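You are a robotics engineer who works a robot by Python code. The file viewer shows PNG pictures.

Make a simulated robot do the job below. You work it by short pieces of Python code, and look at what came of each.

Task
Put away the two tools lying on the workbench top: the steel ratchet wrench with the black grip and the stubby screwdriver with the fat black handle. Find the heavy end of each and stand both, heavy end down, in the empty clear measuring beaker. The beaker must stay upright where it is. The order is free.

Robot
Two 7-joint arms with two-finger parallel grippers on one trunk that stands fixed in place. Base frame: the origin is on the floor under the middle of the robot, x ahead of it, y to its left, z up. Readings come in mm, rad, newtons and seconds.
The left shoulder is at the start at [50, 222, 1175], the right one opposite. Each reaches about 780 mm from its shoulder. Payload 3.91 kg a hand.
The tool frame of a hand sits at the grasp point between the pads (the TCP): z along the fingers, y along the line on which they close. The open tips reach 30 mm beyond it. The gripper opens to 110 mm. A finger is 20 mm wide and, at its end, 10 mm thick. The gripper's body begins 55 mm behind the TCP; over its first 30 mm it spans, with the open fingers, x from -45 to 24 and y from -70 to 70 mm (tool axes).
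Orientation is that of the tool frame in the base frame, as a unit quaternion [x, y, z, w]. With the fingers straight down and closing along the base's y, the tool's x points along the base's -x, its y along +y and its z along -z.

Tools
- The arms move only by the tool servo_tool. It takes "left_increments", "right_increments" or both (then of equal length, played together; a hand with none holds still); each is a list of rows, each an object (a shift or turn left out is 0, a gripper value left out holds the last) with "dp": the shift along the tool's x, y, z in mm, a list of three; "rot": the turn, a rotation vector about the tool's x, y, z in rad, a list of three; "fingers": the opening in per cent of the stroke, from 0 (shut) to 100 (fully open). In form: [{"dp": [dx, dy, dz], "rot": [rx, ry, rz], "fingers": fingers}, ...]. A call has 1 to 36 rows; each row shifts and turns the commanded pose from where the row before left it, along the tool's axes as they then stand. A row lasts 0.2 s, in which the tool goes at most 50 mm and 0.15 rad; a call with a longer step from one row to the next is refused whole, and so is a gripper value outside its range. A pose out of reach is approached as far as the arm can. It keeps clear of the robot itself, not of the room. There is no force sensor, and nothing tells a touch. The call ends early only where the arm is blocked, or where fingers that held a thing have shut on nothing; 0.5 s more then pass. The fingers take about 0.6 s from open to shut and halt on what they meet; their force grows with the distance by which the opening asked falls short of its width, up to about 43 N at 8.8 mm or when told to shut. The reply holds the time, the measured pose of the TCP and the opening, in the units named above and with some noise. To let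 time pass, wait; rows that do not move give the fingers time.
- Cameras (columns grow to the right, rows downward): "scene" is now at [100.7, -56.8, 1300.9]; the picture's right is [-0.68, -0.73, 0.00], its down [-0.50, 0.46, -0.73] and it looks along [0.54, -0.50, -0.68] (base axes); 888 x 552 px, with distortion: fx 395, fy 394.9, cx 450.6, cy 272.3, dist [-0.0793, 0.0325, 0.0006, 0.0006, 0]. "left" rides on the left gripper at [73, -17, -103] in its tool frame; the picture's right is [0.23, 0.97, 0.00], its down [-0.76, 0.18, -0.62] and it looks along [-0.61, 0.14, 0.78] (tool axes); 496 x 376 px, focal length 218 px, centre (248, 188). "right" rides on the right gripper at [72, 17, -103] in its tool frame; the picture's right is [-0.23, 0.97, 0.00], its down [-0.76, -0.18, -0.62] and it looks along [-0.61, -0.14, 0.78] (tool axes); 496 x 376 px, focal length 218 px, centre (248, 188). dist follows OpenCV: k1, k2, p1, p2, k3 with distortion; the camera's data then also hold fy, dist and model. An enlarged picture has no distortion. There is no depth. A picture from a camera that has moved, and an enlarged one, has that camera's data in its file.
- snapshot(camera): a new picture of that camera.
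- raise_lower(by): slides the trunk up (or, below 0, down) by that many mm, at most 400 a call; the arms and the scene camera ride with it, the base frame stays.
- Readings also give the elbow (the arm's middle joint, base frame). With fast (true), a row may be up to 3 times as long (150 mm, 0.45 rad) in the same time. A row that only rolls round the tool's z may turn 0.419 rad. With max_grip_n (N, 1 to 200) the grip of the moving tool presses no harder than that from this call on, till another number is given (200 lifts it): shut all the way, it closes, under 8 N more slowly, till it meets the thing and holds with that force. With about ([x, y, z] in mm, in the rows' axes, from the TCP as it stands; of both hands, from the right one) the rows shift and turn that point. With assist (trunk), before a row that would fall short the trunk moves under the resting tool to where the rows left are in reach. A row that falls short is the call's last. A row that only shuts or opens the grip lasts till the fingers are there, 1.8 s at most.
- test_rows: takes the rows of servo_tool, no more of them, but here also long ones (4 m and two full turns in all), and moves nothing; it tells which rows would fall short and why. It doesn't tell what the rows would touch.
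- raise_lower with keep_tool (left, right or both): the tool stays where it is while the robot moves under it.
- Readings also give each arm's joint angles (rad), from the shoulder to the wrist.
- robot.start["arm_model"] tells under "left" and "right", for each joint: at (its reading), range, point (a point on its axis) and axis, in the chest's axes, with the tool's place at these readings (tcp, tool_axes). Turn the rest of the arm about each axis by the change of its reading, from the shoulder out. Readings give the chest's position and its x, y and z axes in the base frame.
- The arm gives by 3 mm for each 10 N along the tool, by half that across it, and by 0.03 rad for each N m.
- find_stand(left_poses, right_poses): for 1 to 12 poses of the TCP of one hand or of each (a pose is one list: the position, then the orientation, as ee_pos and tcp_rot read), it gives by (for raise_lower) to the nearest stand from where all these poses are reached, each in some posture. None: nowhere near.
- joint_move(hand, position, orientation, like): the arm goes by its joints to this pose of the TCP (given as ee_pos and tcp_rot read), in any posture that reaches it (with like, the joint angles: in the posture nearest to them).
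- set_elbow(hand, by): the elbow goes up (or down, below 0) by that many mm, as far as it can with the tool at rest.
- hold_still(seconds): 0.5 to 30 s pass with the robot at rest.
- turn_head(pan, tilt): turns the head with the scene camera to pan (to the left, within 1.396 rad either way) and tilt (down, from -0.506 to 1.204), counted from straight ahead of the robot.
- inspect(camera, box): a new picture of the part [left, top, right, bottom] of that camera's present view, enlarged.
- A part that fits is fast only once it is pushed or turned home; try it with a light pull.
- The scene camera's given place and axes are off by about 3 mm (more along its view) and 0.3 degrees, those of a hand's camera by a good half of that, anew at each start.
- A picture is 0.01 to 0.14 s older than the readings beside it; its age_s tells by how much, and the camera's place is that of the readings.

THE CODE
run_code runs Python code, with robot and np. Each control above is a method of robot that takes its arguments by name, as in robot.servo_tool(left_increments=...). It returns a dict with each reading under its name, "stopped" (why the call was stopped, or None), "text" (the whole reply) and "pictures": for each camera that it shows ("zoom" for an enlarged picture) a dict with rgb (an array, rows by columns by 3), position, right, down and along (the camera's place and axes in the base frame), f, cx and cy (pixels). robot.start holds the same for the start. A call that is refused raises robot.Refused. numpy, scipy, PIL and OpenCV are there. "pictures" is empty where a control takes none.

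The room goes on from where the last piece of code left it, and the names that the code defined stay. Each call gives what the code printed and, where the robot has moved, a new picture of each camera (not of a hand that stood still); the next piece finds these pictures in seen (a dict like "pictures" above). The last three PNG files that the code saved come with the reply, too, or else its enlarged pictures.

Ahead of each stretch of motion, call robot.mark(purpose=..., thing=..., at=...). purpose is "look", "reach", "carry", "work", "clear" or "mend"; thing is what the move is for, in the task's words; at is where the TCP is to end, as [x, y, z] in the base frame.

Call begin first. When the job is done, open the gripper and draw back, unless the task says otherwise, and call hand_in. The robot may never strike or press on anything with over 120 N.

Request:
begin()

```text
The code runs in /workdir/runs/start0.
clock: 0.0
left_ee_pos: [399.9, -59.1, 1142.7]
left_tcp_rot: [-0.001, 1.0, 0.0, 0.0]
left_opening: 110.0
left_joint angles: [2.087, 0.047, -1.688, 1.391, -1.047, 1.581, -1.824]
left_elbow: [310.0, 213.2, 1323.0]
right_ee_pos: [248.7, -317.2, 1137.8]
right_tcp_rot: [-0.001, 1.0, 0.0, 0.001]
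right_opening: 110.0
right_joint angles: [0.297, 1.822, 0.257, 2.328, -0.998, 1.787, -2.327]
right_elbow: [44.7, -507.6, 1255.8]
trunk travel left (down, up): [-417.0, 65.0]
chest position: [0.1, 1.0, 1174.6]
chest axes: [[1.0, 0.0, 0.0], [0.0, 1.0, 0.0], [0.0, 0.0, 1.0]]
head pan, tilt: [-0.752, 0.745]
at 0 s; pictures: scene, right, left
```

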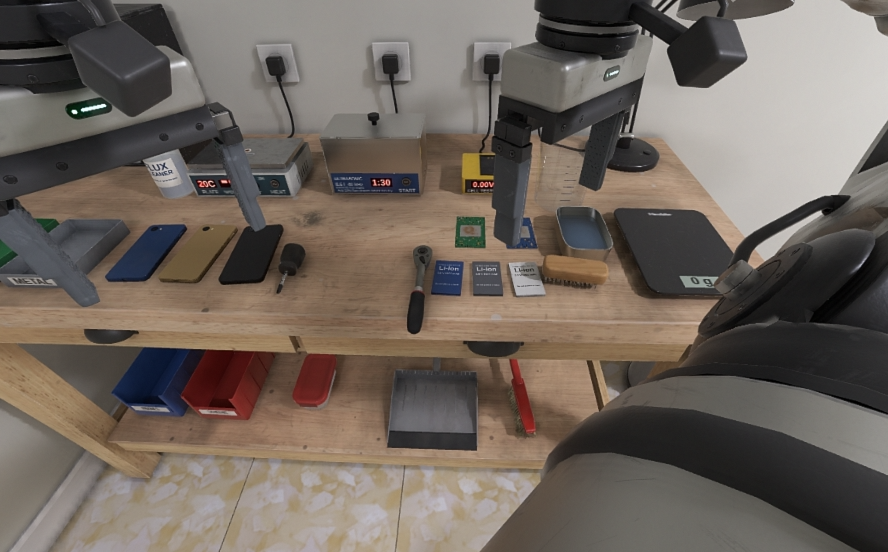

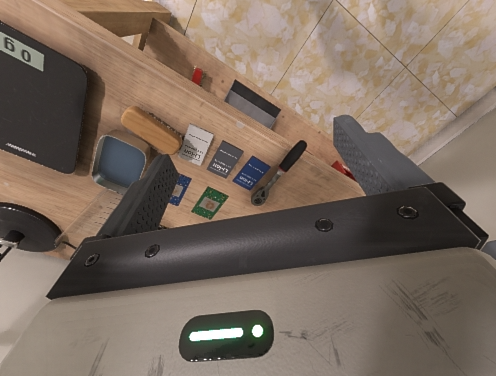

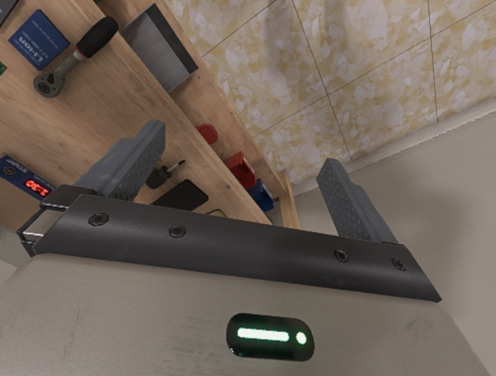

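```python
from PIL import Image
import cv2
S=robot.start
print(S.keys())
print(S['arm_model'])
for k,p in S['pictures'].items():
    print(k,{a:(b if a!='rgb' else b.shape) for a,b in p.items()})
z1=robot.inspect(camera='scene',box=[380,230,480,345])
z2=robot.inspect(camera='scene',box=[250,225,330,305])
z3=robot.inspect(camera='scene',box=[500,110,640,240])
for z in (z1,z2,z3):
    print(z['text']); print({a:(b if a!='rgb' else b.shape) for a,b in z['pictures']['zoom'].items()})
```

```text
dict_keys(['stopped', 'text', 'clock', 'left_ee_pos', 'left_tcp_rot', 'left_opening', 'left_joint angles', 'left_elbow', 'right_ee_pos', 'right_tcp_rot', 'right_opening', 'right_joint angles', 'right_elbow', 'trunk travel left (down, up)', 'chest position', 'chest axes', 'head pan, tilt', 'pictures', 'arm_model'])
{'left': {'at': [2.08776, 0.04625, -1.68704, 1.39068, -1.04807, 1.58144, -1.823], 'range': [[-1.15192, 2.96706], [-0.40143, 2.56563], [-2.56563, 2.56563], [0.03491, 2.51327], [-2.86234, 2.86234], [-2.00713, 2.00713], [-3.00197, 3.00197]], 'point': [[50.0, 157.8, 0.0], [50.0, 222.2, 0.0], [127.5, 226.4, 44.1], [310.4, 216.2, 145.4], [350.3, 131.4, 156.4], [399.5, -58.1, 158.7], [399.5, -58.2, 103.7]], 'axis': [[0.0, -1.0, 0.0], [-0.4942, 0.0, 0.8693], [-0.8684, -0.0462, -0.4937], [0.4863, 0.1158, -0.8661], [-0.2512, 0.9679, -0.0116], [0.9679, 0.2512, 0.0005], [-0.0007, 0.0007, 1.0]], 'slides': [False, False, False, False, False, False, False], 'tcp': [399.6, -58.3, -31.3], 'tool_axes': [[-1.0, -0.0018, -0.0007], [-0.0018, 1.0, -0.0007], [0.0007, -0.0007, -1.0]]}, 'right': {'at': [0.29723, 1.8216, 0.25691, 2.32809, -0.99903, 1.78634, -2.32583], 'range': [[-1.15192, 2.96706], [-0.40143, 2.56563], [-2.56563, 2.56563], [0.03491, 2.51327], [-2.86234, 2.86234], [-2.00713, 2.00713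], [-3.00197, 3.00197]], 'point': [[50.0, -157.8, 0.0], [50.0, -222.2, 0.0], [43.5, -308.7, 21.2], [45.4, -509.3, 81.0], [117.8, -456.9, 111.3], [248.9, -317.6, 153.1], [248.9, -317.6, 98.1]], 'axis': [[0.0, -1.0, 0.0], [-0.9561, 0.0, -0.2929], [-0.0727, -0.9687, 0.2372], [-0.5173, 0.24, 0.8214], [0.6696, 0.7113, 0.2139], [-0.7282, 0.6854, 0.0], [0.0, -0.0001, -1.0]], 'slides': [False, False, False, False, False, False, False], 'tcp': [248.9, -317.6, -36.9], 'tool_axes': [[-1.0, 0.0002, 0.0], [0.0002, 1.0, -0.0001], [0.0, -0.0001, -1.0]]}}
scene {'position': array([ 100.7,  -56.8, 1300.9]), 'right': array([-0.6832, -0.7303,  0.    ]), 'down': array([-0.4953,  0.4633, -0.7349]), 'along': array([ 0.5367, -0.502 , -0.6782]), 'f': 395.0, 'cx': 450.6, 'cy': 272.3, 'fy': 394.9, 'dist': array([-0.0793,  0.0325,  0.0006,  0.0006,  0.    ]), 'model': 'radial', 'age_s': 0.038, 'rgb': (552, 888, 3)}
right {'position': array([ 176.8, -301.2, 1242.6]), 'right': array([0.2284, 0.9736, 0.0019]), 'down': array([ 0.7614, -0.1798,  0.6229]), 'along': array([ 0.6068, -0.1408, -0.7822]), 'f': 218.5, 'cx': 248.0, 'cy': 188.0, 'age_s': 0.035, 'rgb': (376, 496, 3)}
left {'position': array([ 327.6,  -74.4, 1248.6]), 'right': array([-2.280e-01,  9.736e-01,  3.000e-04]), 'down': array([0.7608, 0.178 , 0.624 ]), 'along': array([ 0.6075,  0.1425, -0.7814]), 'f': 218.5, 'cx': 248.0, 'cy': 188.0, 'age_s': 0.048, 'rgb': (376, 496, 3)}
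4.76 times; it has an f, cx and cy of its own
{'position': array([ 100.7,  -56.8, 1300.9]), 'right': array([-0.6832, -0.7303,  0.    ]), 'down': array([-0.4953,  0.4633, -0.7349]), 'along': array([ 0.5367, -0.502 , -0.6782]), 'f': 1878.6, 'cx': 542.6, 'cy': 201.8, 'age_s': 0.038, 'rgb': (549, 888, 3)}
6.73 times; it has an f, cx and cy of its own
{'position': array([ 100.7,  -56.8, 1300.9]), 'right': array([-0.6832, -0.7303,  0.    ]), 'down': array([-0.4953,  0.4633, -0.7349]), 'along': array([ 0.5367, -0.502 , -0.6782]), 'f': 2658.0, 'cx': 1542.2, 'cy': 325.4, 'age_s': 0.038, 'rgb': (549, 888, 3)}
4.08 times; it has an f, cx and cy of its own
{'position': array([ 100.7,  -56.8, 1300.9]), 'right': array([-0.6832, -0.7303,  0.    ]), 'down': array([-0.4953,  0.4633, -0.7349]), 'along': array([ 0.5367, -0.502 , -0.6782]), 'f': 1610.7, 'cx': -53.9, 'cy': 681.2, 'age_s': 0.038, 'rgb': (549, 888, 3)}
at 0 s; pictures: 002_zoom.png, 003_zoom.png, 004_zoom.png
```

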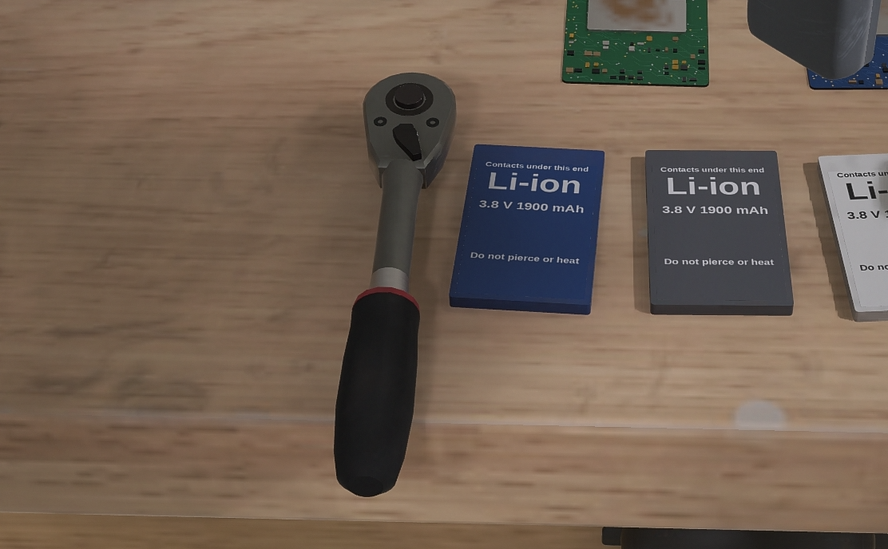

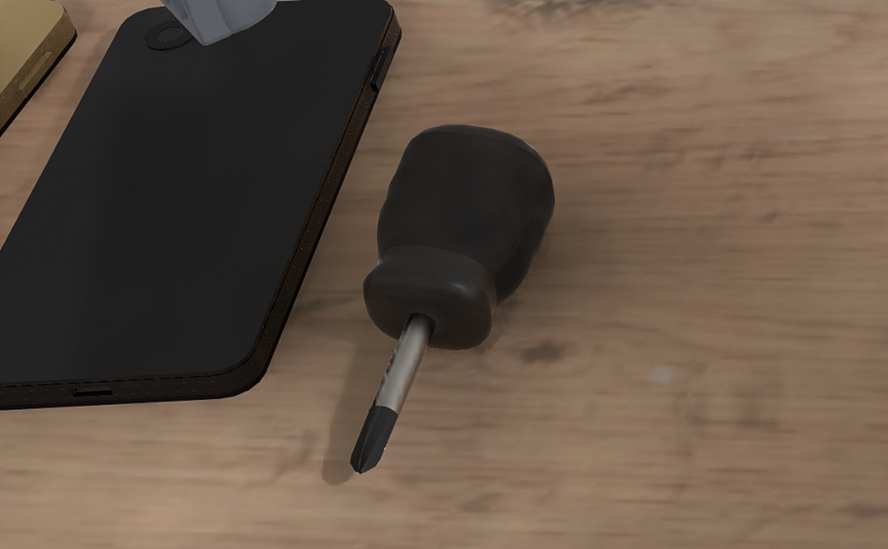

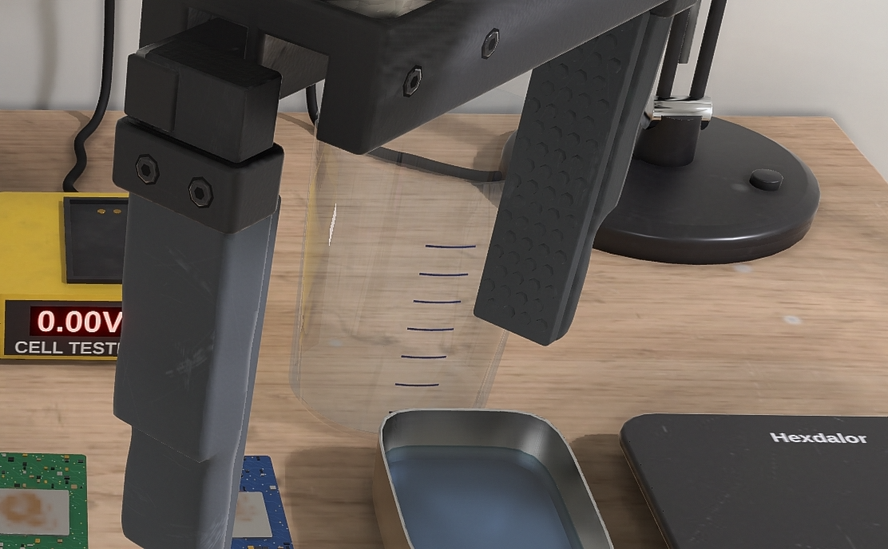

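```python
ZS_r=z1['pictures']['zoom']; ZS_s=z2['pictures']['zoom']; ZS_b=z3['pictures']['zoom']
def zoom(cam,box):
    return robot.inspect(camera=cam,box=box)['pictures']['zoom']
ZR_r=zoom('right',[215,130,335,220])
ZL_r=zoom('left',[0,5,140,110])
ZL_s=zoom('left',[125,140,215,210])
```

```text
at 0 s; pictures: 005_zoom.png, 006_zoom.png, 007_zoom.png
```

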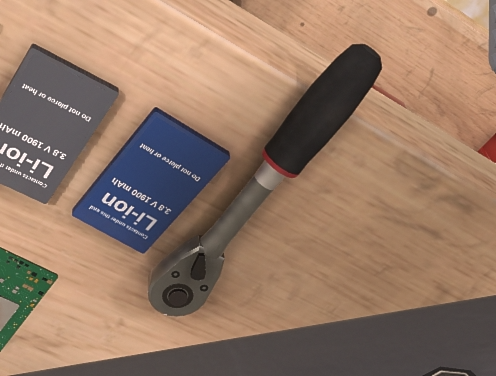

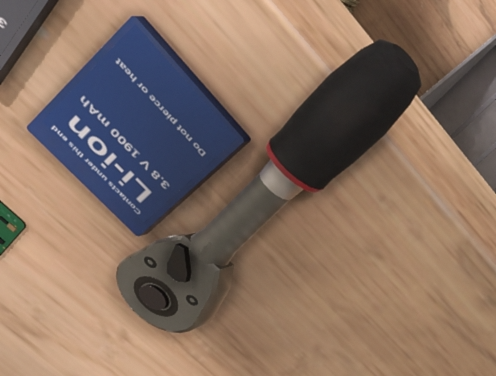

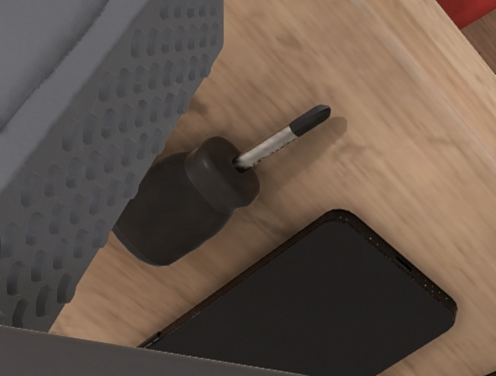

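```python
ZR_b=zoom('right',[20,150,180,290])
ZS_w=zoom('scene',[440,0,800,240])
ZS_w2=zoom('scene',[200,170,560,370])
```

```text
at 0 s; pictures: 008_zoom.png, 009_zoom.png, 010_zoom.png
```

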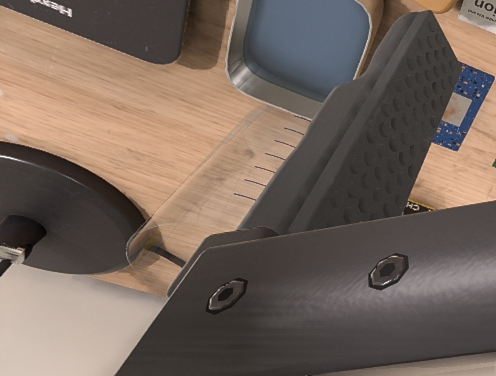

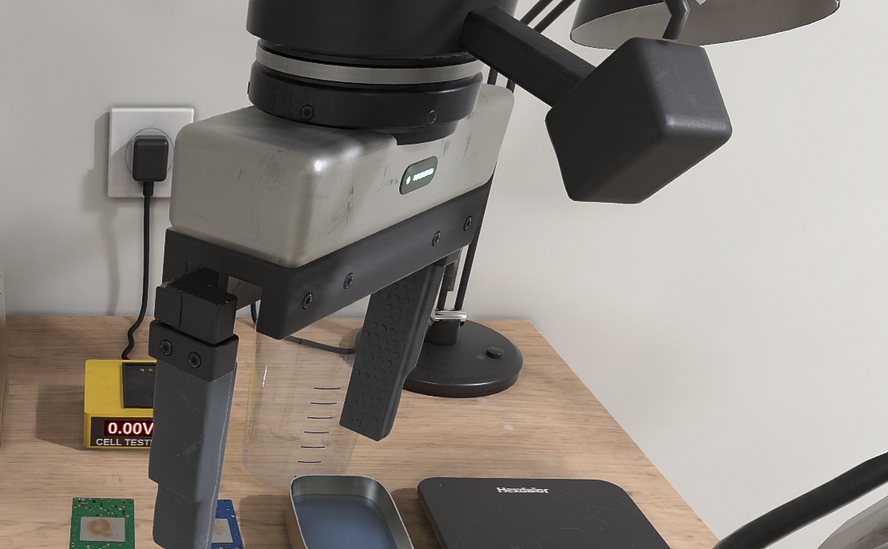

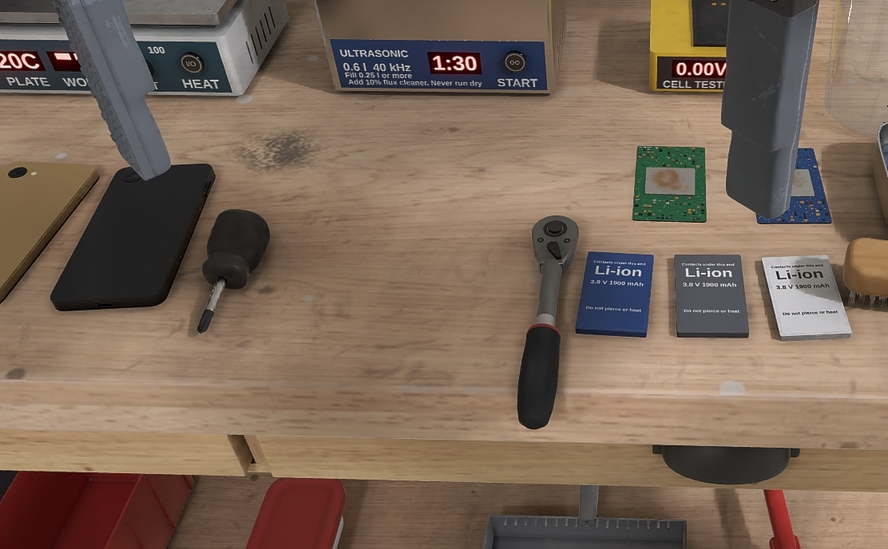

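```python
np.set_printoptions(precision=1,suppress=True)
def ray(p,u,v):
    if 'dist' in p and p['dist'] is not None and np.any(p['dist']):
        K=np.array([[p['f'],0,p['cx']],[0,p.get('fy',p['f']),p['cy']],[0,0,1]])
        x,y=cv2.undistortPoints(np.array([[[u,v]]],float),K,np.array(p['dist'],float))[0,0]
    else:
        x=(u-p['cx'])/p['f']; y=(v-p['cy'])/p['f']
    d=p['along']+x*p['right']+y*p['down']
    return np.array(p['position'],float), d/np.linalg.norm(d)
def tri(*obs):
    A=np.zeros((3,3));b=np.zeros(3);rs=[]
    for p,u,v in obs:
        o,d=ray(p,u,v);M=np.eye(3)-np.outer(d,d);A+=M;b+=M@o;rs.append((o,M))
    X=np.linalg.solve(A,b)
    return X,np.array([np.linalg.norm(M@(X-o)) for o,M in rs])
def onz(p,u,v,z):
    o,d=ray(p,u,v);return o+d*(z-o[2])/d[2]
def proj(p,X):
    X=np.atleast_2d(X)-p['position']
    x=X@p['right']/(X@p['along']);y=X@p['down']/(X@p['along'])
    if 'dist' in p and p['dist'] is not None and np.any(p['dist']):
        k1,k2,p1,p2,k3=p['dist'];r2=x*x+y*y;k=1+k1*r2+k2*r2**2+k3*r2**3
        x,y=x*k+2*p1*x*y+p2*(r2+2*x*x), y*k+p1*(r2+2*y*y)+2*p2*x*y
    return np.stack([p['cx']+p['f']*x,p['cy']+p.get('fy',p['f'])*y],1)
print('button',tri((ZS_r,408,95),(ZR_r,177,297),(ZL_r,152,297)))
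print('screwL',tri((ZS_r,380,121),(ZR_r,204,288),(ZL_r,192,300)))
print('screwR',tri((ZS_r,433,122),(ZR_r,175,274),(ZL_r,151,262)))
print('bat far-left',tri((ZS_r,475,145),(ZR_r,144,253),(ZL_r,137,235)))
print('bat far-right',tri((ZS_r,604,151),(ZR_r,72,213),(ZL_r,27,127)))
print('bat near-left',tri((ZS_r,450,297),(ZR_r,230,155),(ZL_r,247,142)))
print('pcb near-left',tri((ZS_r,562,82),(ZR_r,58,274),(ZL_r,26,224)))
print('ring centre',tri((ZS_r,387,305),(ZR_r,281,164),(ZL_r,294,166)))
print('handle end',tri((ZS_r,367,485),(ZR_r,366,51),(ZL_r,402,57)))
print('sd tip',tri((ZS_s,361,470),(ZL_s,329,108)))
print('sd shaft root',tri((ZS_s,421,322),(ZL_s,240,164)))
print('sd black edge',tri((ZS_s,384,412),(ZL_s,294,129)))
```

```text
button (array([ 480.4, -350.7,  904.7]), array([2.2, 1.6, 1.1]))
screwL (array([ 478.7, -336.6,  902.8]), array([2.2, 1.3, 1.4]))
screwR (array([ 466.7, -349. ,  902.4]), array([2.4, 1.3, 1.6]))
bat far-left (array([ 463.1, -363.8,  886.1]), array([2.3, 1.4, 1.5]))
bat far-right (array([ 431. , -392.9,  885.7]), array([2.9, 1.9, 1.8]))
bat near-left (array([ 416.7, -311.6,  883.8]), array([2.8, 2.1, 1.9]))
pcb near-left (array([ 471.1, -412. ,  881.1]), array([2.7, 1.8, 1.5]))
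ring centre (array([ 418.8, -288.9,  895. ]), array([2.6, 1.4, 1.9]))
handle end (array([ 374.1, -245.3,  888.3]), array([1.9, 1.6, 1.2]))
sd tip (array([ 569.9, -143.3,  886.5]), array([1.3, 1.3]))
sd shaft root (array([ 596.5, -172.3,  893.9]), array([1.4, 1.4]))
sd black edge (array([ 579.4, -154.3,  890. ]), array([1.2, 1.2]))
at 0 s; pictures: none, as the robot has not moved
```

```python
ZT=879.5
P0=S['pictures']['scene']
print('front edge',onz(ZS_w2,0,380,ZT),onz(ZS_w2,888,398,ZT))
print('back edge',onz(ZS_w,10,316,ZT),onz(ZS_w,530,321,ZT))
print('beaker L,R',onz(ZS_b,291,385,ZT),onz(ZS_b,490,400,ZT), onz(ZS_b,375,433,ZT))
print('lamp base',onz(ZS_b,660,190,ZT+15))
Zb2=zoom('scene',[525,130,605,215])
Zb3=zoom('right',[45,175,135,270])
Zl=zoom('scene',[600,0,888,170])
```

```text
front edge [621.5 -42.4 879.5] [ 256.4 -412.5  879.5]
back edge [ 860.1 -686.8  879.5] [  434.  -1121.8   879.5]
beaker L,R [ 474.3 -633.8  879.5] [ 401.5 -692.5  879.5] [ 422.3 -629.5  879.5]
lamp base [ 445.2 -922.2  894.5]
at 0 s; pictures: 011_zoom.png, 012_zoom.png, 013_zoom.png
```

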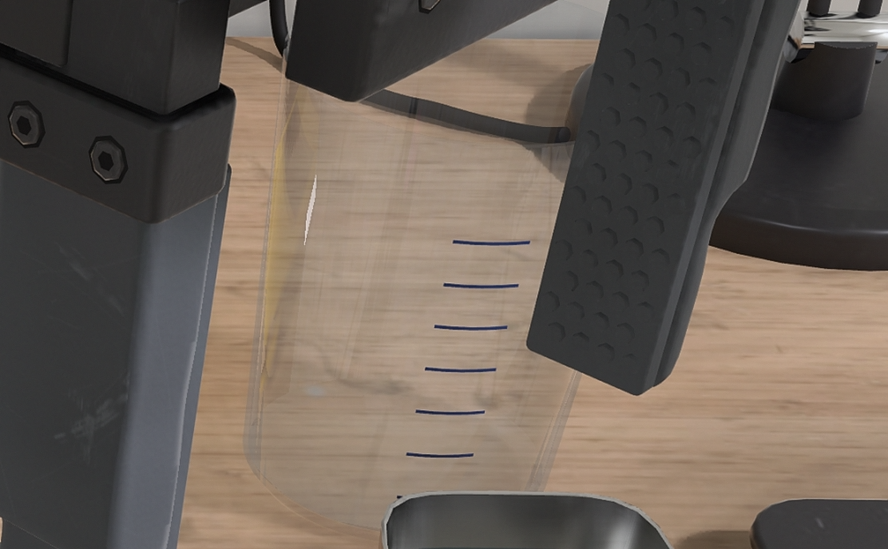

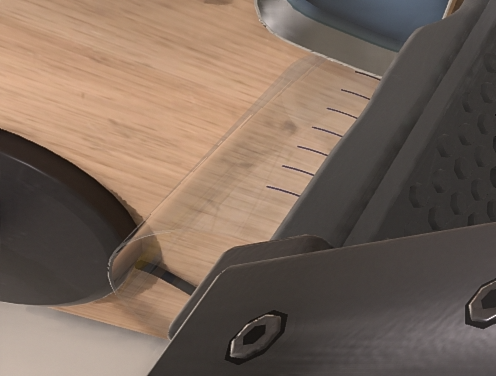

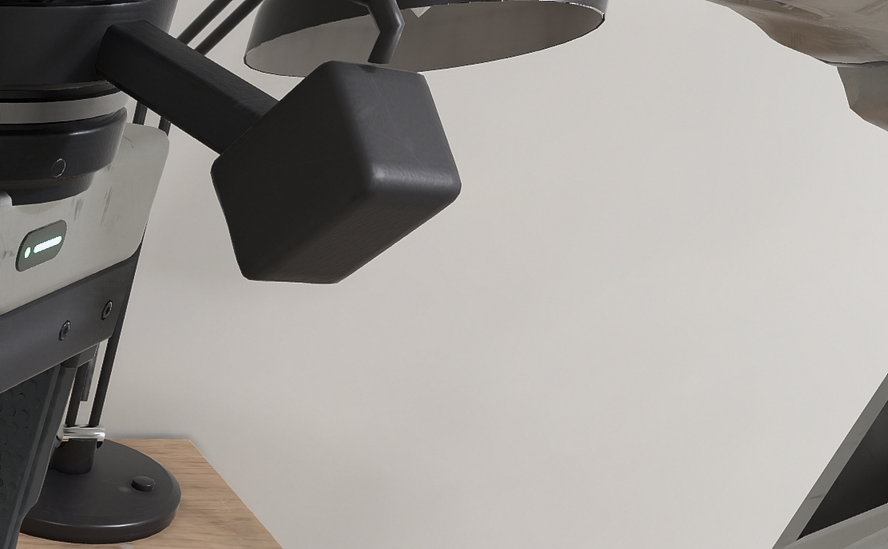

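```python
a=[(529,241),(518,285),(507,326),(496,369),(485,411),(473,455)]
b=[(267,187),(283,167),(298,147),(313,127),(327,108),(341,90)]
for p,q in zip(a,b): print(tri((Zb2,*p),(Zb3,*q)))
# silhouette lines
def sil(p,u,v):
    o,d=ray(p,u,v); n=np.array([-d[1],d[0]]);n/=np.linalg.norm(n);return n,n@o[:2]
for nm,p,u,v in [('sL',Zb2,245,440),('sL',Zb2,284,85),('sL',Zb2,262,260),('sR',Zb2,580,375),('sR',Zb2,548,485),('rL',Zb3,290,66),('rL',Zb3,200,157),('rL',Zb3,135,228)]:
    n,c=sil(p,u,v);print(nm,np.round(n,4).tolist(),round(c,1), 'dist from (438,-663)',round(n@[438,-663]-c,1))
for z in (1000,1020,1040,1060): print(z,onz(Zb3,107,270,z),onz(Zb3,165,231,z),onz(Zb3,128,305,z))
```

```text
(array([ 384.2, -610.7,  993.9]), array([1.7, 1.7]))
(array([ 385. , -611.6,  981. ]), array([1.4, 1.4]))
(array([ 384.7, -610.8,  969.3]), array([1.5, 1.5]))
(array([ 384.7, -610.6,  956.5]), array([1.5, 1.5]))
(array([ 385.1, -610.9,  943.3]), array([1.6, 1.6]))
(array([ 386.9, -613.3,  927.6]), array([1.4, 1.4]))
sL [0.8384, 0.545] 53.5 dist from (438,-663) -47.6
sL [0.8339, 0.5519] 52.6 dist from (438,-663) -53.2
sL [0.8354, 0.5496] 52.9 dist from (438,-663) -51.4
sR [0.904, 0.4275] 66.8 dist from (438,-663) 45.8
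sR [0.9036, 0.4284] 66.7 dist from (438,-663) 45.1
rL [0.8645, 0.5027] 1.4 dist from (438,-663) 43.9
rL [0.87, 0.4931] 5.3 dist from (438,-663) 48.8
rL [0.8716, 0.4901] 6.5 dist from (438,-663) 50.3
1000 [ 407.9 -707.4 1000. ] [ 391.  -662.8 1000. ] [ 432.3 -717.8 1000. ]
1020 [ 388.8 -673.9 1020. ] [ 373.3 -633.  1020. ] [ 411.2 -683.5 1020. ]
1040 [ 369.8 -640.4 1040. ] [ 355.7 -603.2 1040. ] [ 390.2 -649.1 1040. ]
1060 [ 350.7 -606.9 1060. ] [ 338.  -573.4 1060. ] [ 369.1 -614.8 1060. ]
at 0 s; pictures: none, as the robot has not moved
```

```python
from scipy.spatial.transform import Rotation as Rot, Slerp
from scipy.optimize import least_squares
np.set_printoptions(precision=2,suppress=True)
AM=S['arm_model']
def fk(q,hand='right',cz=1174.6):
    m=AM[hand];R=np.eye(3);t=np.zeros(3);pts=[]
    for i in range(7):
        p=np.array(m['point'][i]);a=np.array(m['axis'][i]);a=a/np.linalg.norm(a)
        pts.append(R@p+t)
        Ri=Rot.from_rotvec(a*(q[i]-m['at'][i])).as_matrix()
        t=t+R@(p-Ri@p);R=R@Ri
    off=np.array([0,0,cz])
    return R@np.array(m['tcp'])+t+off, R@np.array(m['tool_axes']).T, np.array(pts)+off
lo,hi=np.array(AM['right']['range']).T
def ik(p,R,q0,cz=1174.6,w=0.5):
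    def f(q):
        P,RR,_=fk(q,'right',cz)
        return np.r_[P-p,300*Rot.from_matrix(RR@R.T).as_rotvec(),w*(q-q0)]
    r=least_squares(f,np.clip(q0,lo+1e-3,hi-1e-3),bounds=(lo,hi))
    return r.x,np.linalg.norm(r.fun[:6])
def Rhand(az,pitch,roll=0):
    # fingers along azimuth az, pitched down; camera on top at roll 0 (degrees)
    az,pitch,roll=np.radians([az,pitch,roll])
    z=np.array([np.cos(az)*np.cos(pitch),np.sin(az)*np.cos(pitch),-np.sin(pitch)])
    x=np.array([np.cos(az)*np.sin(pitch),np.sin(az)*np.sin(pitch),np.cos(pitch)])
    return np.stack([x,np.cross(z,x),z],1)@Rot.from_rotvec([0,0,roll]).as_matrix()
tip=np.array([569.9,-143.3,886.5]);root=np.array([596.5,-172.3,893.9])
ax=(root-tip)/np.linalg.norm(root-tip);print(ax,np.degrees(np.arctan2(ax[1],ax[0])),np.degrees(np.arcsin(ax[2])))
def circ(c,a,r,n=60):
    a=a/np.linalg.norm(a);u=np.cross(a,[0.3,0.2,1.]);u/=np.linalg.norm(u);v=np.cross(a,u)
    t=np.linspace(0,2*np.pi,n);return c+r*(np.outer(np.cos(t),u)+np.outer(np.sin(t),v))
def draw(p,curves,fn,scale=1,gain=1):
    im=np.clip(p['rgb'].astype(float)*gain,0,255).astype(np.uint8)
    im=cv2.resize(im,None,fx=scale,fy=scale,interpolation=cv2.INTER_CUBIC)
    cols=[(255,0,0),(0,255,0),(0,120,255),(255,255,0),(255,0,255),(0,255,255)]
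    for i,c in enumerate(curves):
        uv=((proj(p,c)+0.5)*scale-0.5)
        cv2.polylines(im,[np.round(uv*16).astype(np.int32)],False,cols[i%6],1,cv2.LINE_AA,4)
    Image.fromarray(im).save(fn)
cs=[np.array([tip,tip+100*ax])]+[circ(tip+s*ax,ax,r) for s,r in [(45,14),(65,18),(88,16)]]
draw(ZS_s,cs,'a.png',1,1.5);draw(ZL_s,cs,'b.png',2,1.5)
rng=np.random.default_rng(0)
def sols(p,R,cz=1174.6,n=25):
    out=[]
    for i in range(n):
        q,e=ik(p,R,rng.uniform(lo,hi),cz,0.05)
        if e<1: out.append((np.min(np.minimum(q-lo,hi-q)),q,fk(q,'right',cz)[2][3]))
    out.sort(key=lambda x:-x[0]);return out
for cz in (1174.6,1100):
  for al in (10,25):
    o=sols(np.array([575,-150,897.]),Rhand(-47.5,al),cz)
    print(cz,al,len(o))
    for m,q,e in o[:4]:print('  ',round(m,2),q,e)
```

```text
[ 0.66 -0.72  0.18] -47.47166476163339 10.6499596166184
1174.6 10 9
   0.4 [ 0.63 -0.   -0.86  1.15 -0.94 -1.6  -1.59] [ 235.17 -206.15  941.23]
   0.37 [ 0.6  -0.03 -0.8   1.15 -1.   -1.57 -1.61] [ 228.27 -198.51  936.56]
   0.33 [ 0.56 -0.07 -0.71  1.15  2.05  1.51  1.5 ] [ 219.16 -187.32  931.34]
   0.27 [ 0.79  0.1  -1.16  1.15 -0.63 -1.74 -1.45] [ 266.35 -232.46  969.43]
1174.6 25 13
   0.37 [ 0.64 -0.   -0.76  1.27  2.43  1.64  1.41] [ 239.69 -208.38  944.74]
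   0.26 [ 1.39  0.15 -2.    1.27 -2.61  1.71  2.19] [ 340.44 -249.37 1112.06]
   0.23 [ 0.88  0.16 -1.19  1.27 -0.27 -1.78 -1.47] [ 283.42 -252.05  991.22]
   0.19 [ 0.77  0.1  -1.    1.27  2.68  1.73  1.55] [ 264.63 -236.64  967.88]
1100 10 16
   0.3 [ 0.7   0.03 -0.85  1.35  2.25  1.7   1.35] [ 251.17 -216.65  879.75]
   0.29 [ 0.71  0.04 -0.86  1.35 -0.87 -1.71 -1.78] [ 253.12 -218.9   881.51]
   0.19 [ 1.63  0.04 -2.27  1.35 -2.46  1.81  2.33] [ 348.31 -219.92 1103.46]
   0.12 [ 1.51  0.12 -2.09  1.35  0.47 -1.89 -0.94] [ 346.47 -241.33 1072.64]
1100 25 17
   0.32 [ 1.68  0.14 -2.16  1.42 -2.31  1.68  2.25] [ 346.53 -245.83 1122.73]
   0.3 [ 0.65 -0.1  -0.58  1.42 -0.84 -1.67 -2.  ] [ 241.   -182.31  874.31]
   0.3 [ 1.65  0.15 -2.12  1.42 -2.36  1.71  2.22] [ 346.59 -250.97 1114.59]
   0.29 [ 1.65  0.16 -2.11  1.42  0.78 -1.71 -0.92] [ 346.58 -251.73 1113.29]
at 0 s; pictures: a.png, b.png
```

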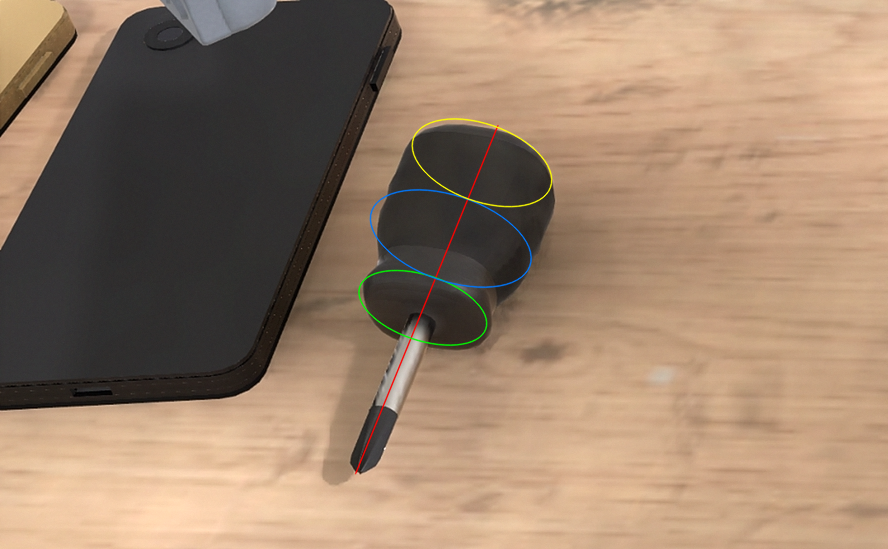

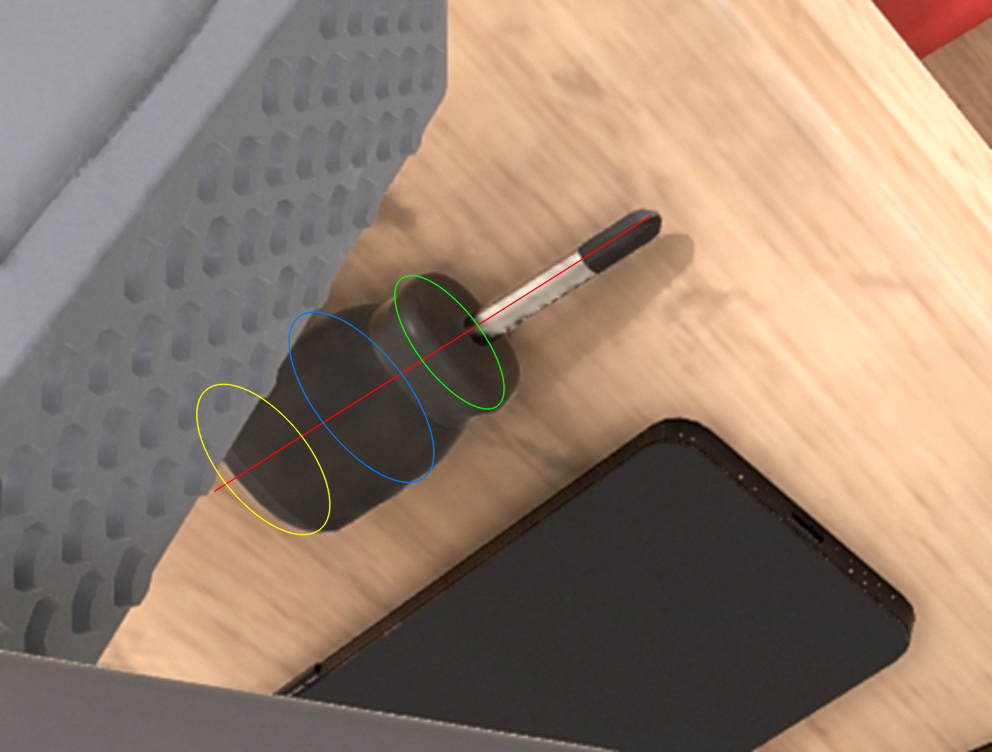

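```python
from scipy.interpolate import PchipInterpolator, CubicSpline
from scipy.spatial.transform import RotationSpline
nT=np.array([0.712,-0.702,0]);eT=np.array([-0.702,-0.712,0])
def pose_of(r): return np.array(r['right_ee_pos'],float),Rot.from_quat(r['right_tcp_rot']).as_matrix()
def make_path(wps,vp=40,vr=0.13,nmin=2,ease=True):
    P=np.array([w[0] for w in wps],float);Rs=Rot.from_matrix([w[1] for w in wps])
    d=[max(np.linalg.norm(P[i+1]-P[i])/vp,(Rs[i].inv()*Rs[i+1]).magnitude()/vr,1e-3) for i in range(len(P)-1)]
    t=np.r_[0,np.cumsum(d)]
    fp=PchipInterpolator(t,P);fr=RotationSpline(t,Rs) if len(P)>2 else Slerp(t,Rs)
    n=max(nmin,int(np.ceil(t[-1])))
    while True:
        w=np.ones(n)
        if ease and n>=4: w[0]=w[-1]=0.45
        if ease and n>=8: w[0]=w[-1]=0.35; w[1]=w[-2]=0.7
        s=np.r_[0,np.cumsum(w)]/w.sum()*t[-1]; s=np.clip(s,0,t[-1])
        p=fp(s);R=fr(s)
        if np.max(np.linalg.norm(np.diff(p,axis=0),axis=1))<=min(49,vp*1.2) and np.max((R[:-1].inv()*R[1:]).magnitude())<=min(0.148,vr*1.2): break
        n+=1
    return p,R
def rows_of(p,R,fing=None):
    rows=[]
    for i in range(len(p)-1):
        r={'dp':[float(x) for x in R[i].inv().apply(p[i+1]-p[i])],'rot':[float(x) for x in (R[i].inv()*R[i+1]).as_rotvec()]}
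        rows.append(r)
    if fing:
        for k,v in fing.items(): rows[k]['fingers']=float(v)
    return rows
print('phone corner',onz(ZS_s,265,375,ZT),onz(ZS_s,402,35,ZT))
side=np.array([-ax[1],ax[0],0]);side/=np.linalg.norm(side)
print('phone lateral',(onz(ZS_s,265,375,ZT)-root)@side,(onz(ZS_s,402,35,ZT)-root)@side)
print('edge from left cam',[onz(ZL_s,u,v,ZT)@nT for u,v in [(365,0),(496,168)]],[onz(ZL_r,u,v,ZT)@nT for u,v in [(496,262)]])
p0,R0=pose_of(S)
axh=np.array([ax[0],ax[1],0]);axh/=np.linalg.norm(axh)
pre=root-axh*95+np.array([0,0,25])
print(pre)
wps=[(p0,R0),(np.array([380,-290,1010.]),Slerp([0,1],Rot.from_matrix([R0,Rhand(-47.5,10)]))(0.6).as_matrix()),(pre,Rhand(-47.5,10))]
p,R=make_path(wps);rows=rows_of(p,R);print(len(rows))
t=robot.test_rows(right_increments=rows);print(t)
q=np.array(S['right_joint angles'])
for i in range(len(p)):
    q,e=ik(p[i],R[i].as_matrix(),q,w=2);pts=fk(q)[2];print(i,p[i].round(0),q,round(e,1),pts[3].round(0),pts[5].round(0))
```

```text
phone corner [ 621.88 -143.55  879.5 ] [ 723.65 -225.49  879.5 ]
phone lateral 38.13631860600381 57.7541573583695
edge from left cam [np.float64(469.7616786980044), np.float64(474.1498619629947)] [np.float64(468.0831686394615)]
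[ 532.28 -102.29  918.9 ]
20
{'stopped': None, 'text': 'right hand would fall short: row 13, 14, 15, 16, 17, 18, 19, 20 (row 13: joint 1, 2 at its end (1 is at the shoulder); short by 23.0 mm and 0.122 rad; another posture of the arm reaches the last pose; with assist the robot looks for a place from which the rows are in reach)', 'right hand would fall short': 'row 13, 14, 15, 16, 17, 18, 19, 20 (row 13: joint 1, 2 at its end (1 is at the shoulder); short by 23.0 mm and 0.122 rad; another posture of the arm reaches the last pose; with assist the robot looks for a place from which the rows are in reach)', 'pictures': {}}
0 [ 249. -317. 1138.] [ 0.3   1.82  0.26  2.33 -1.    1.79 -2.33] 0.0 [  45. -509. 1255.] [ 248. -317. 1328.]
1 [ 251. -317. 1134.] [ 0.24  1.86  0.28  2.33 -1.01  1.76 -2.37] 0.0 [  47. -506. 1268.] [ 253. -311. 1324.]
2 [ 256. -317. 1126.] [ 0.13  1.94  0.32  2.34 -1.03  1.71 -2.44] 0.0 [  54. -497. 1290.] [ 263. -299. 1315.]
3 [ 265. -316. 1114.] [-0.01  2.04  0.37  2.34 -1.07  1.65 -2.52] 0.0 [  70. -484. 1317.] [ 276. -282. 1301.]
4 [ 275. -315. 1103.] [-0.14  2.14  0.42  2.34 -1.12  1.6  -2.58] 0.0 [  92. -468. 1339.] [ 288. -263. 1285.]
5 [ 286. -313. 1091.] [-0.26  2.24  0.46  2.33 -1.17  1.56 -2.63] 0.0 [ 116. -450. 1356.] [ 300. -245. 1268.]
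6 [ 298. -311. 1080.] [-0.37  2.34  0.49  2.32 -1.22  1.54 -2.67] 0.0 [ 143. -430. 1367.] [ 310. -226. 1249.]
7 [ 310. -308. 1068.] [-0.47  2.43  0.51  2.3  -1.28  1.52 -2.7 ] 0.0 [ 170. -409. 1374.] [ 320. -208. 1229.]
8 [ 324. -305. 1056.] [-0.56  2.53  0.53  2.28 -1.34  1.5  -2.73] 0.0 [ 197. -386. 1376.] [ 328. -191. 1208.]
9 [ 338. -302. 1044.] [-0.69  2.57  0.59  2.25 -1.43  1.56 -2.75] 0.0 [ 225. -375. 1362.] [ 335. -175. 1185.]
10 [ 352. -298. 1032.] [-0.84  2.57  0.68  2.21 -1.55  1.68 -2.79] 0.0 [ 251. -374. 1334.] [ 341. -160. 1162.]
11 [ 367. -294. 1020.] [-1.    2.57  0.78  2.17 -1.68  1.8  -2.85] 0.0 [ 274. -373. 1303.] [ 347. -147. 1138.]
12 [ 383. -289. 1008.] [-1.15  2.57  0.87  2.13 -1.82  1.93 -2.94] 0.0 [ 291. -372. 1268.] [ 351. -135. 1114.]
13 [ 400. -278.  995.] [-1.15  2.57  0.83  2.16 -1.92  1.92 -3.  ] 25.4 [ 291. -372. 1267.] [ 341. -139. 1103.]
14 [ 419. -260.  983.] [-1.15  2.57  0.78  2.23 -2.03  1.9  -3.  ] 62.7 [ 291. -373. 1266.] [ 322. -144. 1092.]
15 [ 439. -236.  971.] [-1.15  2.57  0.72  2.28 -2.15  1.89 -3.  ] 104.7 [ 291. -373. 1265.] [ 305. -151. 1082.]
16 [ 460. -207.  958.] [-1.15  2.57  0.67  2.33 -2.28  1.86 -3.  ] 150.2 [ 291. -374. 1265.] [ 291. -159. 1072.]
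17 [ 483. -174.  945.] [-1.15  2.57  0.59  2.35 -2.44  1.81 -3.  ] 197.7 [ 290. -375. 1264.] [ 281. -170. 1061.]
18 [ 507. -139.  932.] [-1.15  2.57  0.51  2.34 -2.62  1.72 -3.  ] 245.8 [ 290. -376. 1262.] [ 278. -185. 1046.]
19 [ 524. -115.  923.] [-1.15  2.57  0.44  2.31 -2.78  1.63 -3.  ] 278.7 [ 290. -377. 1261.] [ 282. -199. 1034.]
20 [ 532. -102.  919.] [-1.15  2.57  0.4   2.29 -2.86  1.58 -3.  ] 294.6 [ 289. -378. 1261.] [ 286. -207. 1028.]
at 0 s; pictures: scene
```

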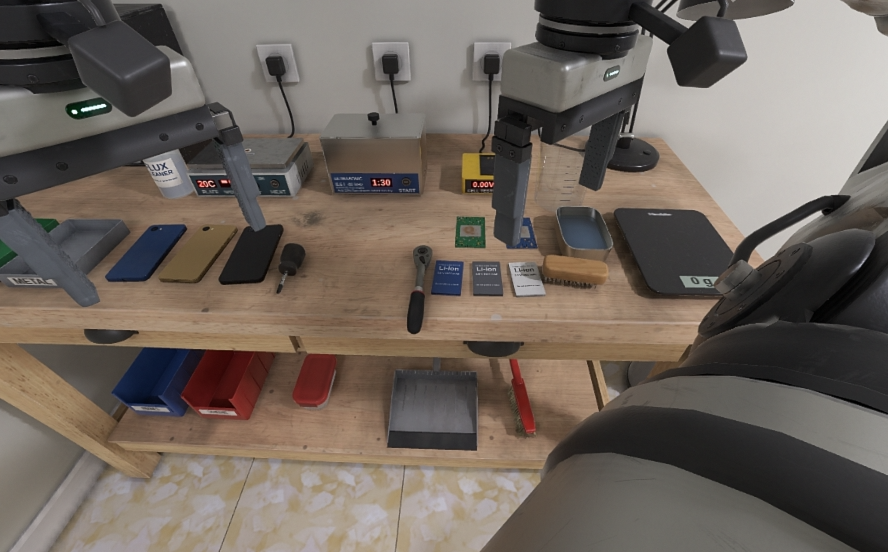

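```python
def show(nm,p,R,cz=1174.6,n=60):
    o=sols(np.array(p,float),R,cz,n);print(nm,len(o));kept=[]
    for m,q,e in o:
        if all(np.linalg.norm(q-k)>0.6 for k in kept):
            kept.append(q);print('   ',round(m,2),q,e.round(0))
show('pre up',pre,Rhand(-47.5,10))
show('pre down',pre,Rhand(-47.5,10,180))
show('beaker cam to robot lean20',[435,-660,965],Rhand(-49,70,180))
show('beaker cam away lean10',[435,-660,965],Rhand(-49,80,0))
show('ratchet up',[385,-256,897],Rhand(-45,10))
show('ratchet down',[385,-256,897],Rhand(-45,10,180))
```

```text
pre up 32
    0.3 [ 0.54 -0.1  -0.86  1.29 -1.07 -1.71 -1.7 ] [ 213. -178.  929.]
    0.21 [ 0.45 -0.19 -0.7   1.29  1.9   1.59  1.39] [ 190. -154.  920.]
    0.13 [ 0.71  0.01 -1.13  1.29  2.37  1.88  1.58] [ 251. -208.  954.]
    0.05 [ 0.82  0.05 -1.29  1.29 -0.58 -1.95 -1.46] [ 272. -219.  975.]
    0.0 [ 0.32 -0.4  -0.39  1.29 -1.58 -1.34 -1.79] [152. -99. 923.]
    0.0 [ 1.33  0.01 -2.03  1.29 -2.77  2.01  2.25] [ 337. -206. 1094.]
    0.0 [ 1.63 -0.27 -2.57  1.29  1.03 -1.73 -0.56] [ 335. -133. 1175.]
    0.0 [ 1.63 -0.27 -2.57  1.29 -2.11  1.73  2.58] [ 335. -133. 1175.]
    0.0 [ 1.33  0.01 -2.03  1.29  0.37 -2.01 -0.9 ] [ 337. -206. 1094.]
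pre down 34
    0.3 [ 0.53 -0.1  -0.85  1.29 -1.08 -1.7   1.44] [ 211. -176.  928.]
    0.21 [ 0.44 -0.2  -0.68  1.29  1.88  1.58 -1.75] [ 189. -152.  920.]
    0.15 [ 1.56 -0.17 -2.42  1.29 -2.29  1.83 -0.63] [ 341. -158. 1155.]
    0.14 [ 1.56 -0.18 -2.42  1.29  0.86 -1.83  2.51] [ 341. -157. 1156.]
    0.05 [ 0.34 -0.35 -0.45  1.29 -1.51 -1.39  1.35] [ 159. -111.  920.]
    0.0 [ 1.33  0.01 -2.03  1.29 -2.77  2.01 -0.89] [ 337. -206. 1094.]
    0.0 [ 0.93  0.08 -1.46  1.29 -0.37 -2.01  1.79] [ 291. -225.  999.]
    0.0 [ 1.33  0.01 -2.03  1.29  0.37 -2.01  2.25] [ 337. -206. 1094.]
beaker cam to robot lean20 53
    0.79 [ 1.38  1.39 -1.44  1.11  1.37 -1.21  0.61] [ 122. -511. 1163.]
    0.71 [ 0.97  1.36 -0.9   1.11  1.23 -1.3   0.59] [ 122. -510. 1140.]
    0.57 [ 0.66  1.24 -0.36  1.11  1.01 -1.43  0.52] [ 128. -501. 1104.]
    0.54 [ 1.25  0.34  1.27  1.11 -0.94 -1.47 -0.48] [ 312. -338. 1093.]
    0.48 [ 1.59  1.39 -1.71  1.11 -1.72  1.17 -2.52] [ 123. -511. 1173.]
    0.47 [1.71 0.33 1.86 1.11 1.5  1.04 2.53] [ 323. -338. 1207.]
    0.47 [ 1.17  1.38 -1.17  1.11 -1.84  1.25 -2.54] [ 122. -511. 1153.]
    0.43 [ 0.83  1.33 -0.69  1.11 -1.97  1.34 -2.57] [ 123. -508. 1129.]
    0.39 [-0.76  2.04  0.06  1.11  2.08 -0.8   0.54] [ 158. -487. 1259.]
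    0.38 [-0.77  2.02  0.1   1.11 -1.11  0.83 -2.59] [ 155. -490. 1254.]
    0.36 [1.27 0.33 1.3  1.11 2.17 1.45 2.64] [ 315. -337. 1098.]
    0.32 [ 0.63  0.86  0.3   1.11  0.39 -1.68  0.23] [ 177. -453. 1034.]
    0.32 [-0.8   2.23 -0.23  1.11  2.55 -0.66  0.34] [ 191. -460. 1286.]
    0.3 [ 0.86  0.57  0.73  1.11 -0.23 -1.71 -0.12] [ 244. -393. 1026.]
    0.25 [ 0.58  1.04  0.05  1.11 -2.45  1.59 -2.76] [ 149. -479. 1060.]
    0.24 [ 2.05  0.52  2.33  1.11 -2.38 -0.7  -0.41] [ 280. -382. 1278.]
    0.1 [2.14 0.6  2.47 1.11 0.47 0.63 2.88] [ 260. -400. 1290.]
    0.06 [-1.09  1.8   0.8   1.11 -1.55  1.07 -2.51] [ 128. -509. 1200.]
    0.06 [-0.97  2.51 -0.62  1.11 -2.81 -0.62 -0.19] [ 252. -408. 1293.]
    0.0 [-0.95  2.49 -0.59  1.11  0.25  0.61  3.  ] [ 246. -412. 1294.]
    0.0 [ 2.2   1.3  -2.57  1.11 -1.46  1.01 -2.52] [ 133. -506. 1214.]
    0.0 [-0.86  2.35 -0.4   1.11 -0.23  0.61 -3.  ] [ 216. -439. 1294.]
beaker cam away lean10 45
    0.75 [ 1.66  0.45  1.81  0.85  1.4   1.26 -0.43] [ 309. -369. 1192.]
    0.69 [ 1.62  1.26 -1.75  0.85 -1.55  1.32  0.45] [ 159. -500. 1176.]
    0.44 [ 1.32  0.46  1.26  0.85  2.09  1.56 -0.37] [ 302. -371. 1116.]
    0.38 [ 1.87  0.54  2.19  0.85  0.88  1.06 -0.33] [ 290. -388. 1237.]
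    0.32 [ 0.86  1.01 -0.12  0.85 -2.46  1.69  0.28] [ 184. -473. 1085.]
    0.31 [ 1.6   1.26 -1.72  0.85  1.58 -1.33 -2.69] [ 159. -500. 1175.]
    0.29 [ 1.21  1.24 -1.07  0.85  1.31 -1.45 -2.71] [ 159. -498. 1144.]
    0.29 [ 1.67  0.45  1.84  0.85 -1.78 -1.24  2.72] [ 309. -370. 1196.]
    0.28 [ 1.43  0.44  1.45  0.85 -1.29 -1.46  2.73] [ 309. -366. 1141.]
    0.22 [ 0.93  1.13 -0.45  0.85  0.96 -1.6  -2.78] [ 170. -487. 1107.]
    0.22 [ 1.08  0.58  0.83  0.85  2.65  1.74 -0.2 ] [ 269. -397. 1074.]
    0.16 [-0.99  2.1   0.2   0.85 -0.8   1.04  0.32] [ 189. -478. 1242.]
    0.16 [ 1.2   0.51  1.05  0.85 -0.78 -1.66  2.84] [ 288. -382. 1092.]
    0.16 [-0.99  2.28 -0.22  0.85 -0.27  0.94  0.12] [ 221. -450. 1263.]
    0.12 [-0.98  2.17  0.03  0.85  2.53 -0.99 -2.89] [ 200. -468. 1252.]
    0.08 [-1.07  2.    0.51  0.85  2.07 -1.12 -2.75] [ 175. -489. 1223.]
    0.0 [-1.15  1.95  0.71  0.85 -1.21  1.18  0.42] [ 169. -493. 1211.]
    0.0 [ 1.03  0.62  0.72  0.85 -0.35 -1.76  3.  ] [ 259. -407. 1067.]
    0.0 [ 0.87  0.86  0.22  0.85  0.32 -1.76 -3.  ] [ 208. -451. 1066.]
    0.0 [-1.15  2.52 -0.71  0.85  0.52  0.97 -0.21] [ 269. -407. 1256.]
    0.0 [ 2.05  1.16 -2.57  0.85  2.02 -1.14 -2.74] [ 172. -491. 1219.]
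ratchet up 33
    0.44 [-0.1   0.34 -0.64  2.07 -1.17 -1.55 -1.78] [  37. -311.  890.]
    0.44 [-0.27  0.05 -0.39  2.07  1.79  1.22  1.25] [ -12. -229.  883.]
    0.39 [-0.29 -0.01 -0.35  2.07 -1.38 -1.16 -1.9 ] [ -18. -213.  884.]
    0.15 [ 0.17  0.58 -0.97  2.07 -0.96 -1.86 -1.61] [ 104. -371.  922.]
    0.1 [ 0.23  0.61 -1.05  2.07  2.24  1.91  1.57] [ 118. -379.  930.]
    0.05 [-0.38 -0.36 -0.14  2.07  1.58  0.79  1.19] [ -35. -116.  909.]
    0.0 [-0.39 -0.4  -0.11  2.07 -1.59 -0.75 -1.95] [ -35. -104.  914.]
ratchet down 31
    0.44 [-0.21  0.19 -0.49  2.07 -1.28 -1.37  1.29] [   7. -268.  883.]
    0.44 [-0.11  0.33 -0.63  2.07  1.96  1.54 -1.79] [  34. -308.  889.]
    0.25 [-0.34 -0.15 -0.26  2.07  1.69  1.01 -1.93] [ -29. -172.  891.]
    0.16 [ 0.15  0.57 -0.95  2.07 -0.97 -1.84  1.52] [ 101. -369.  920.]
    0.14 [ 0.17  0.58 -0.98  2.07  2.19  1.86 -1.61] [ 106. -372.  923.]
    0.0 [-0.39 -0.4  -0.11  2.07 -1.59 -0.75  1.19] [ -35. -104.  914.]
at 0 s; pictures: none, as the robot has not moved
```

```python
qs=np.array(S['right_joint angles'])
print('left pts',fk(np.array(S['left_joint angles']),'left')[2].round(0))
def jl(qa,qb,n=12):
    A=fk(qa)[0];B=fk(qb)[0]
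    for s in np.linspace(0,1,n+1):
        q=qa+s*(qb-qa);P,R,pts=fk(q)
        u=(B-A)/np.linalg.norm(B-A);dev=np.linalg.norm(P-A-u*np.clip((P-A)@u,0,np.linalg.norm(B-A)))
        print(round(s,2),P.round(0),'dev',round(dev),'n',round(P@nT),'z',R[:,2],'cam',(P+R@[72,17,-103]).round(0),'wr',pts[5].round(0),'el',pts[3].round(0))
for P_,R_ in [(np.array([520,-100,960.]),Rhand(-47.5,10)),(np.array([480,-230,980.]),Rhand(-30,15))]:
    qa,e=ik(P_,R_,np.array([0.54,0.,-0.86,1.29,-1.07,-1.71,-1.7]));print(qa,e)
    jl(qs,qa)
```

```text
left pts [[  50.  158. 1175.]
 [  50.  222. 1175.]
 [ 128.  226. 1219.]
 [ 311.  216. 1320.]
 [ 351.  132. 1331.]
 [ 400.  -58. 1333.]
 [ 400.  -58. 1278.]]
[ 0.56 -0.08 -0.87  1.43 -1.06 -1.79 -1.82] 0.0003267935784025348
0.0 [ 249. -318. 1138.] dev 0 n 400 z [-0. -0. -1.] cam [ 177. -301. 1241.] wr [ 249. -318. 1328.] el [  45. -509. 1256.]
0.08 [ 303. -276. 1132.] dev 26 n 410 z [ 0.16  0.38 -0.91] cam [ 217. -291. 1224.] wr [ 273. -349. 1305.] el [  59. -518. 1210.]
0.17 [ 359. -245. 1144.] dev 67 n 428 z [ 0.32  0.67 -0.67] cam [ 261. -281. 1215.] wr [ 299. -373. 1272.] el [  75. -519. 1164.]
0.25 [ 415. -232. 1164.] dev 113 n 458 z [ 0.47  0.81 -0.36] cam [ 306. -274. 1212.] wr [ 326. -385. 1232.] el [  92. -512. 1119.]
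0.33 [ 469. -234. 1179.] dev 156 n 498 z [ 0.61  0.79 -0.04] cam [ 351. -271. 1207.] wr [ 352. -384. 1187.] el [ 111. -497. 1077.]
0.42 [ 518. -246. 1180.] dev 190 n 541 z [0.74 0.64 0.21] cam [ 395. -270. 1197.] wr [ 378. -368. 1141.] el [ 130. -475. 1038.]
0.5 [ 559. -259. 1164.] dev 212 n 580 z [0.84 0.42 0.36] cam [ 434. -266. 1179.] wr [ 401. -338. 1096.] el [ 149. -446. 1004.]
0.58 [ 590. -265. 1132.] dev 217 n 606 z [0.9  0.16 0.4 ] cam [ 466. -255. 1153.] wr [ 419. -295. 1056.] el [ 167. -411.  975.]
0.67 [ 608. -258. 1090.] dev 205 n 614 z [ 0.93 -0.09  0.35] cam [ 488. -233. 1122.] wr [ 431. -240. 1024.] el [ 183. -370.  953.]
0.75 [ 610. -235. 1044.] dev 176 n 600 z [ 0.92 -0.31  0.23] cam [ 498. -200. 1093.] wr [ 435. -176. 1001.] el [ 197. -326.  937.]
0.83 [ 596. -199. 1004.] dev 130 n 564 z [ 0.87 -0.49  0.09] cam [ 495. -155. 1068.] wr [ 431. -106.  988.] el [ 208. -279.  928.]
0.92 [ 565. -152.  975.] dev 70 n 509 z [ 0.78 -0.62 -0.05] cam [ 478. -102. 1053.] wr [417. -34. 985.] el [ 215. -231.  926.]
1.0 [ 520. -100.  960.] dev 0 n 440 z [ 0.67 -0.73 -0.17] cam [ 447.  -46. 1049.] wr [394.  38. 993.] el [ 218. -183.  931.]
[ 0.34  0.49 -0.72  2.13 -0.64 -1.59 -2.  ] 0.0017937341388062373
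0.0 [ 249. -318. 1138.] dev 0 n 400 z [-0. -0. -1.] cam [ 177. -301. 1241.] wr [ 249. -318. 1328.] el [  45. -509. 1256.]
0.08 [ 282. -269. 1125.] dev 37 n 390 z [ 0.1   0.34 -0.94] cam [ 201. -284. 1221.] wr [ 264. -333. 1303.] el [  55. -516. 1223.]
0.17 [ 315. -226. 1130.] dev 77 n 383 z [ 0.2   0.62 -0.76] cam [ 226. -265. 1211.] wr [ 278. -343. 1275.] el [  66. -520. 1191.]
0.25 [ 349. -194. 1148.] dev 115 n 384 z [ 0.3   0.81 -0.51] cam [ 251. -247. 1208.] wr [ 292. -348. 1244.] el [  76. -519. 1158.]
0.33 [ 383. -178. 1171.] dev 148 n 397 z [ 0.41  0.89 -0.22] cam [ 277. -235. 1211.] wr [ 305. -346. 1213.] el [  87. -514. 1125.]
0.42 [ 417. -178. 1191.] dev 172 n 422 z [0.53 0.84 0.06] cam [ 304. -229. 1214.] wr [ 316. -338. 1181.] el [  97. -505. 1093.]
0.5 [ 450. -190. 1200.] dev 185 n 454 z [0.66 0.7  0.27] cam [ 330. -230. 1214.] wr [ 325. -324. 1150.] el [ 108. -493. 1063.]
0.58 [ 480. -210. 1194.] dev 185 n 489 z [0.78 0.49 0.39] cam [ 356. -234. 1207.] wr [ 332. -304. 1120.] el [ 117. -476. 1034.]
0.67 [ 503. -231. 1171.] dev 173 n 520 z [0.88 0.25 0.41] cam [ 378. -238. 1192.] wr [ 336. -278. 1094.] el [ 126. -457. 1007.]
0.75 [ 517. -247. 1132.] dev 147 n 541 z [0.95 0.01 0.32] cam [ 396. -239. 1169.] wr [ 337. -248. 1071.] el [ 135. -434.  982.]
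0.83 [ 519. -253. 1083.] dev 108 n 547 z [ 0.97 -0.2   0.16] cam [ 406. -235. 1139.] wr [ 335. -214. 1052.] el [ 142. -408.  960.]
0.92 [ 507. -247. 1030.] dev 58 n 534 z [ 0.93 -0.37 -0.04] cam [ 408. -223. 1107.] wr [ 330. -177. 1038.] el [ 149. -380.  942.]
1.0 [ 480. -230.  980.] dev 0 n 503 z [ 0.84 -0.48 -0.26] cam [ 401. -204. 1076.] wr [ 321. -138. 1029.] el [ 154. -350.  926.]
at 0 s; pictures: none, as the robot has not moved
```

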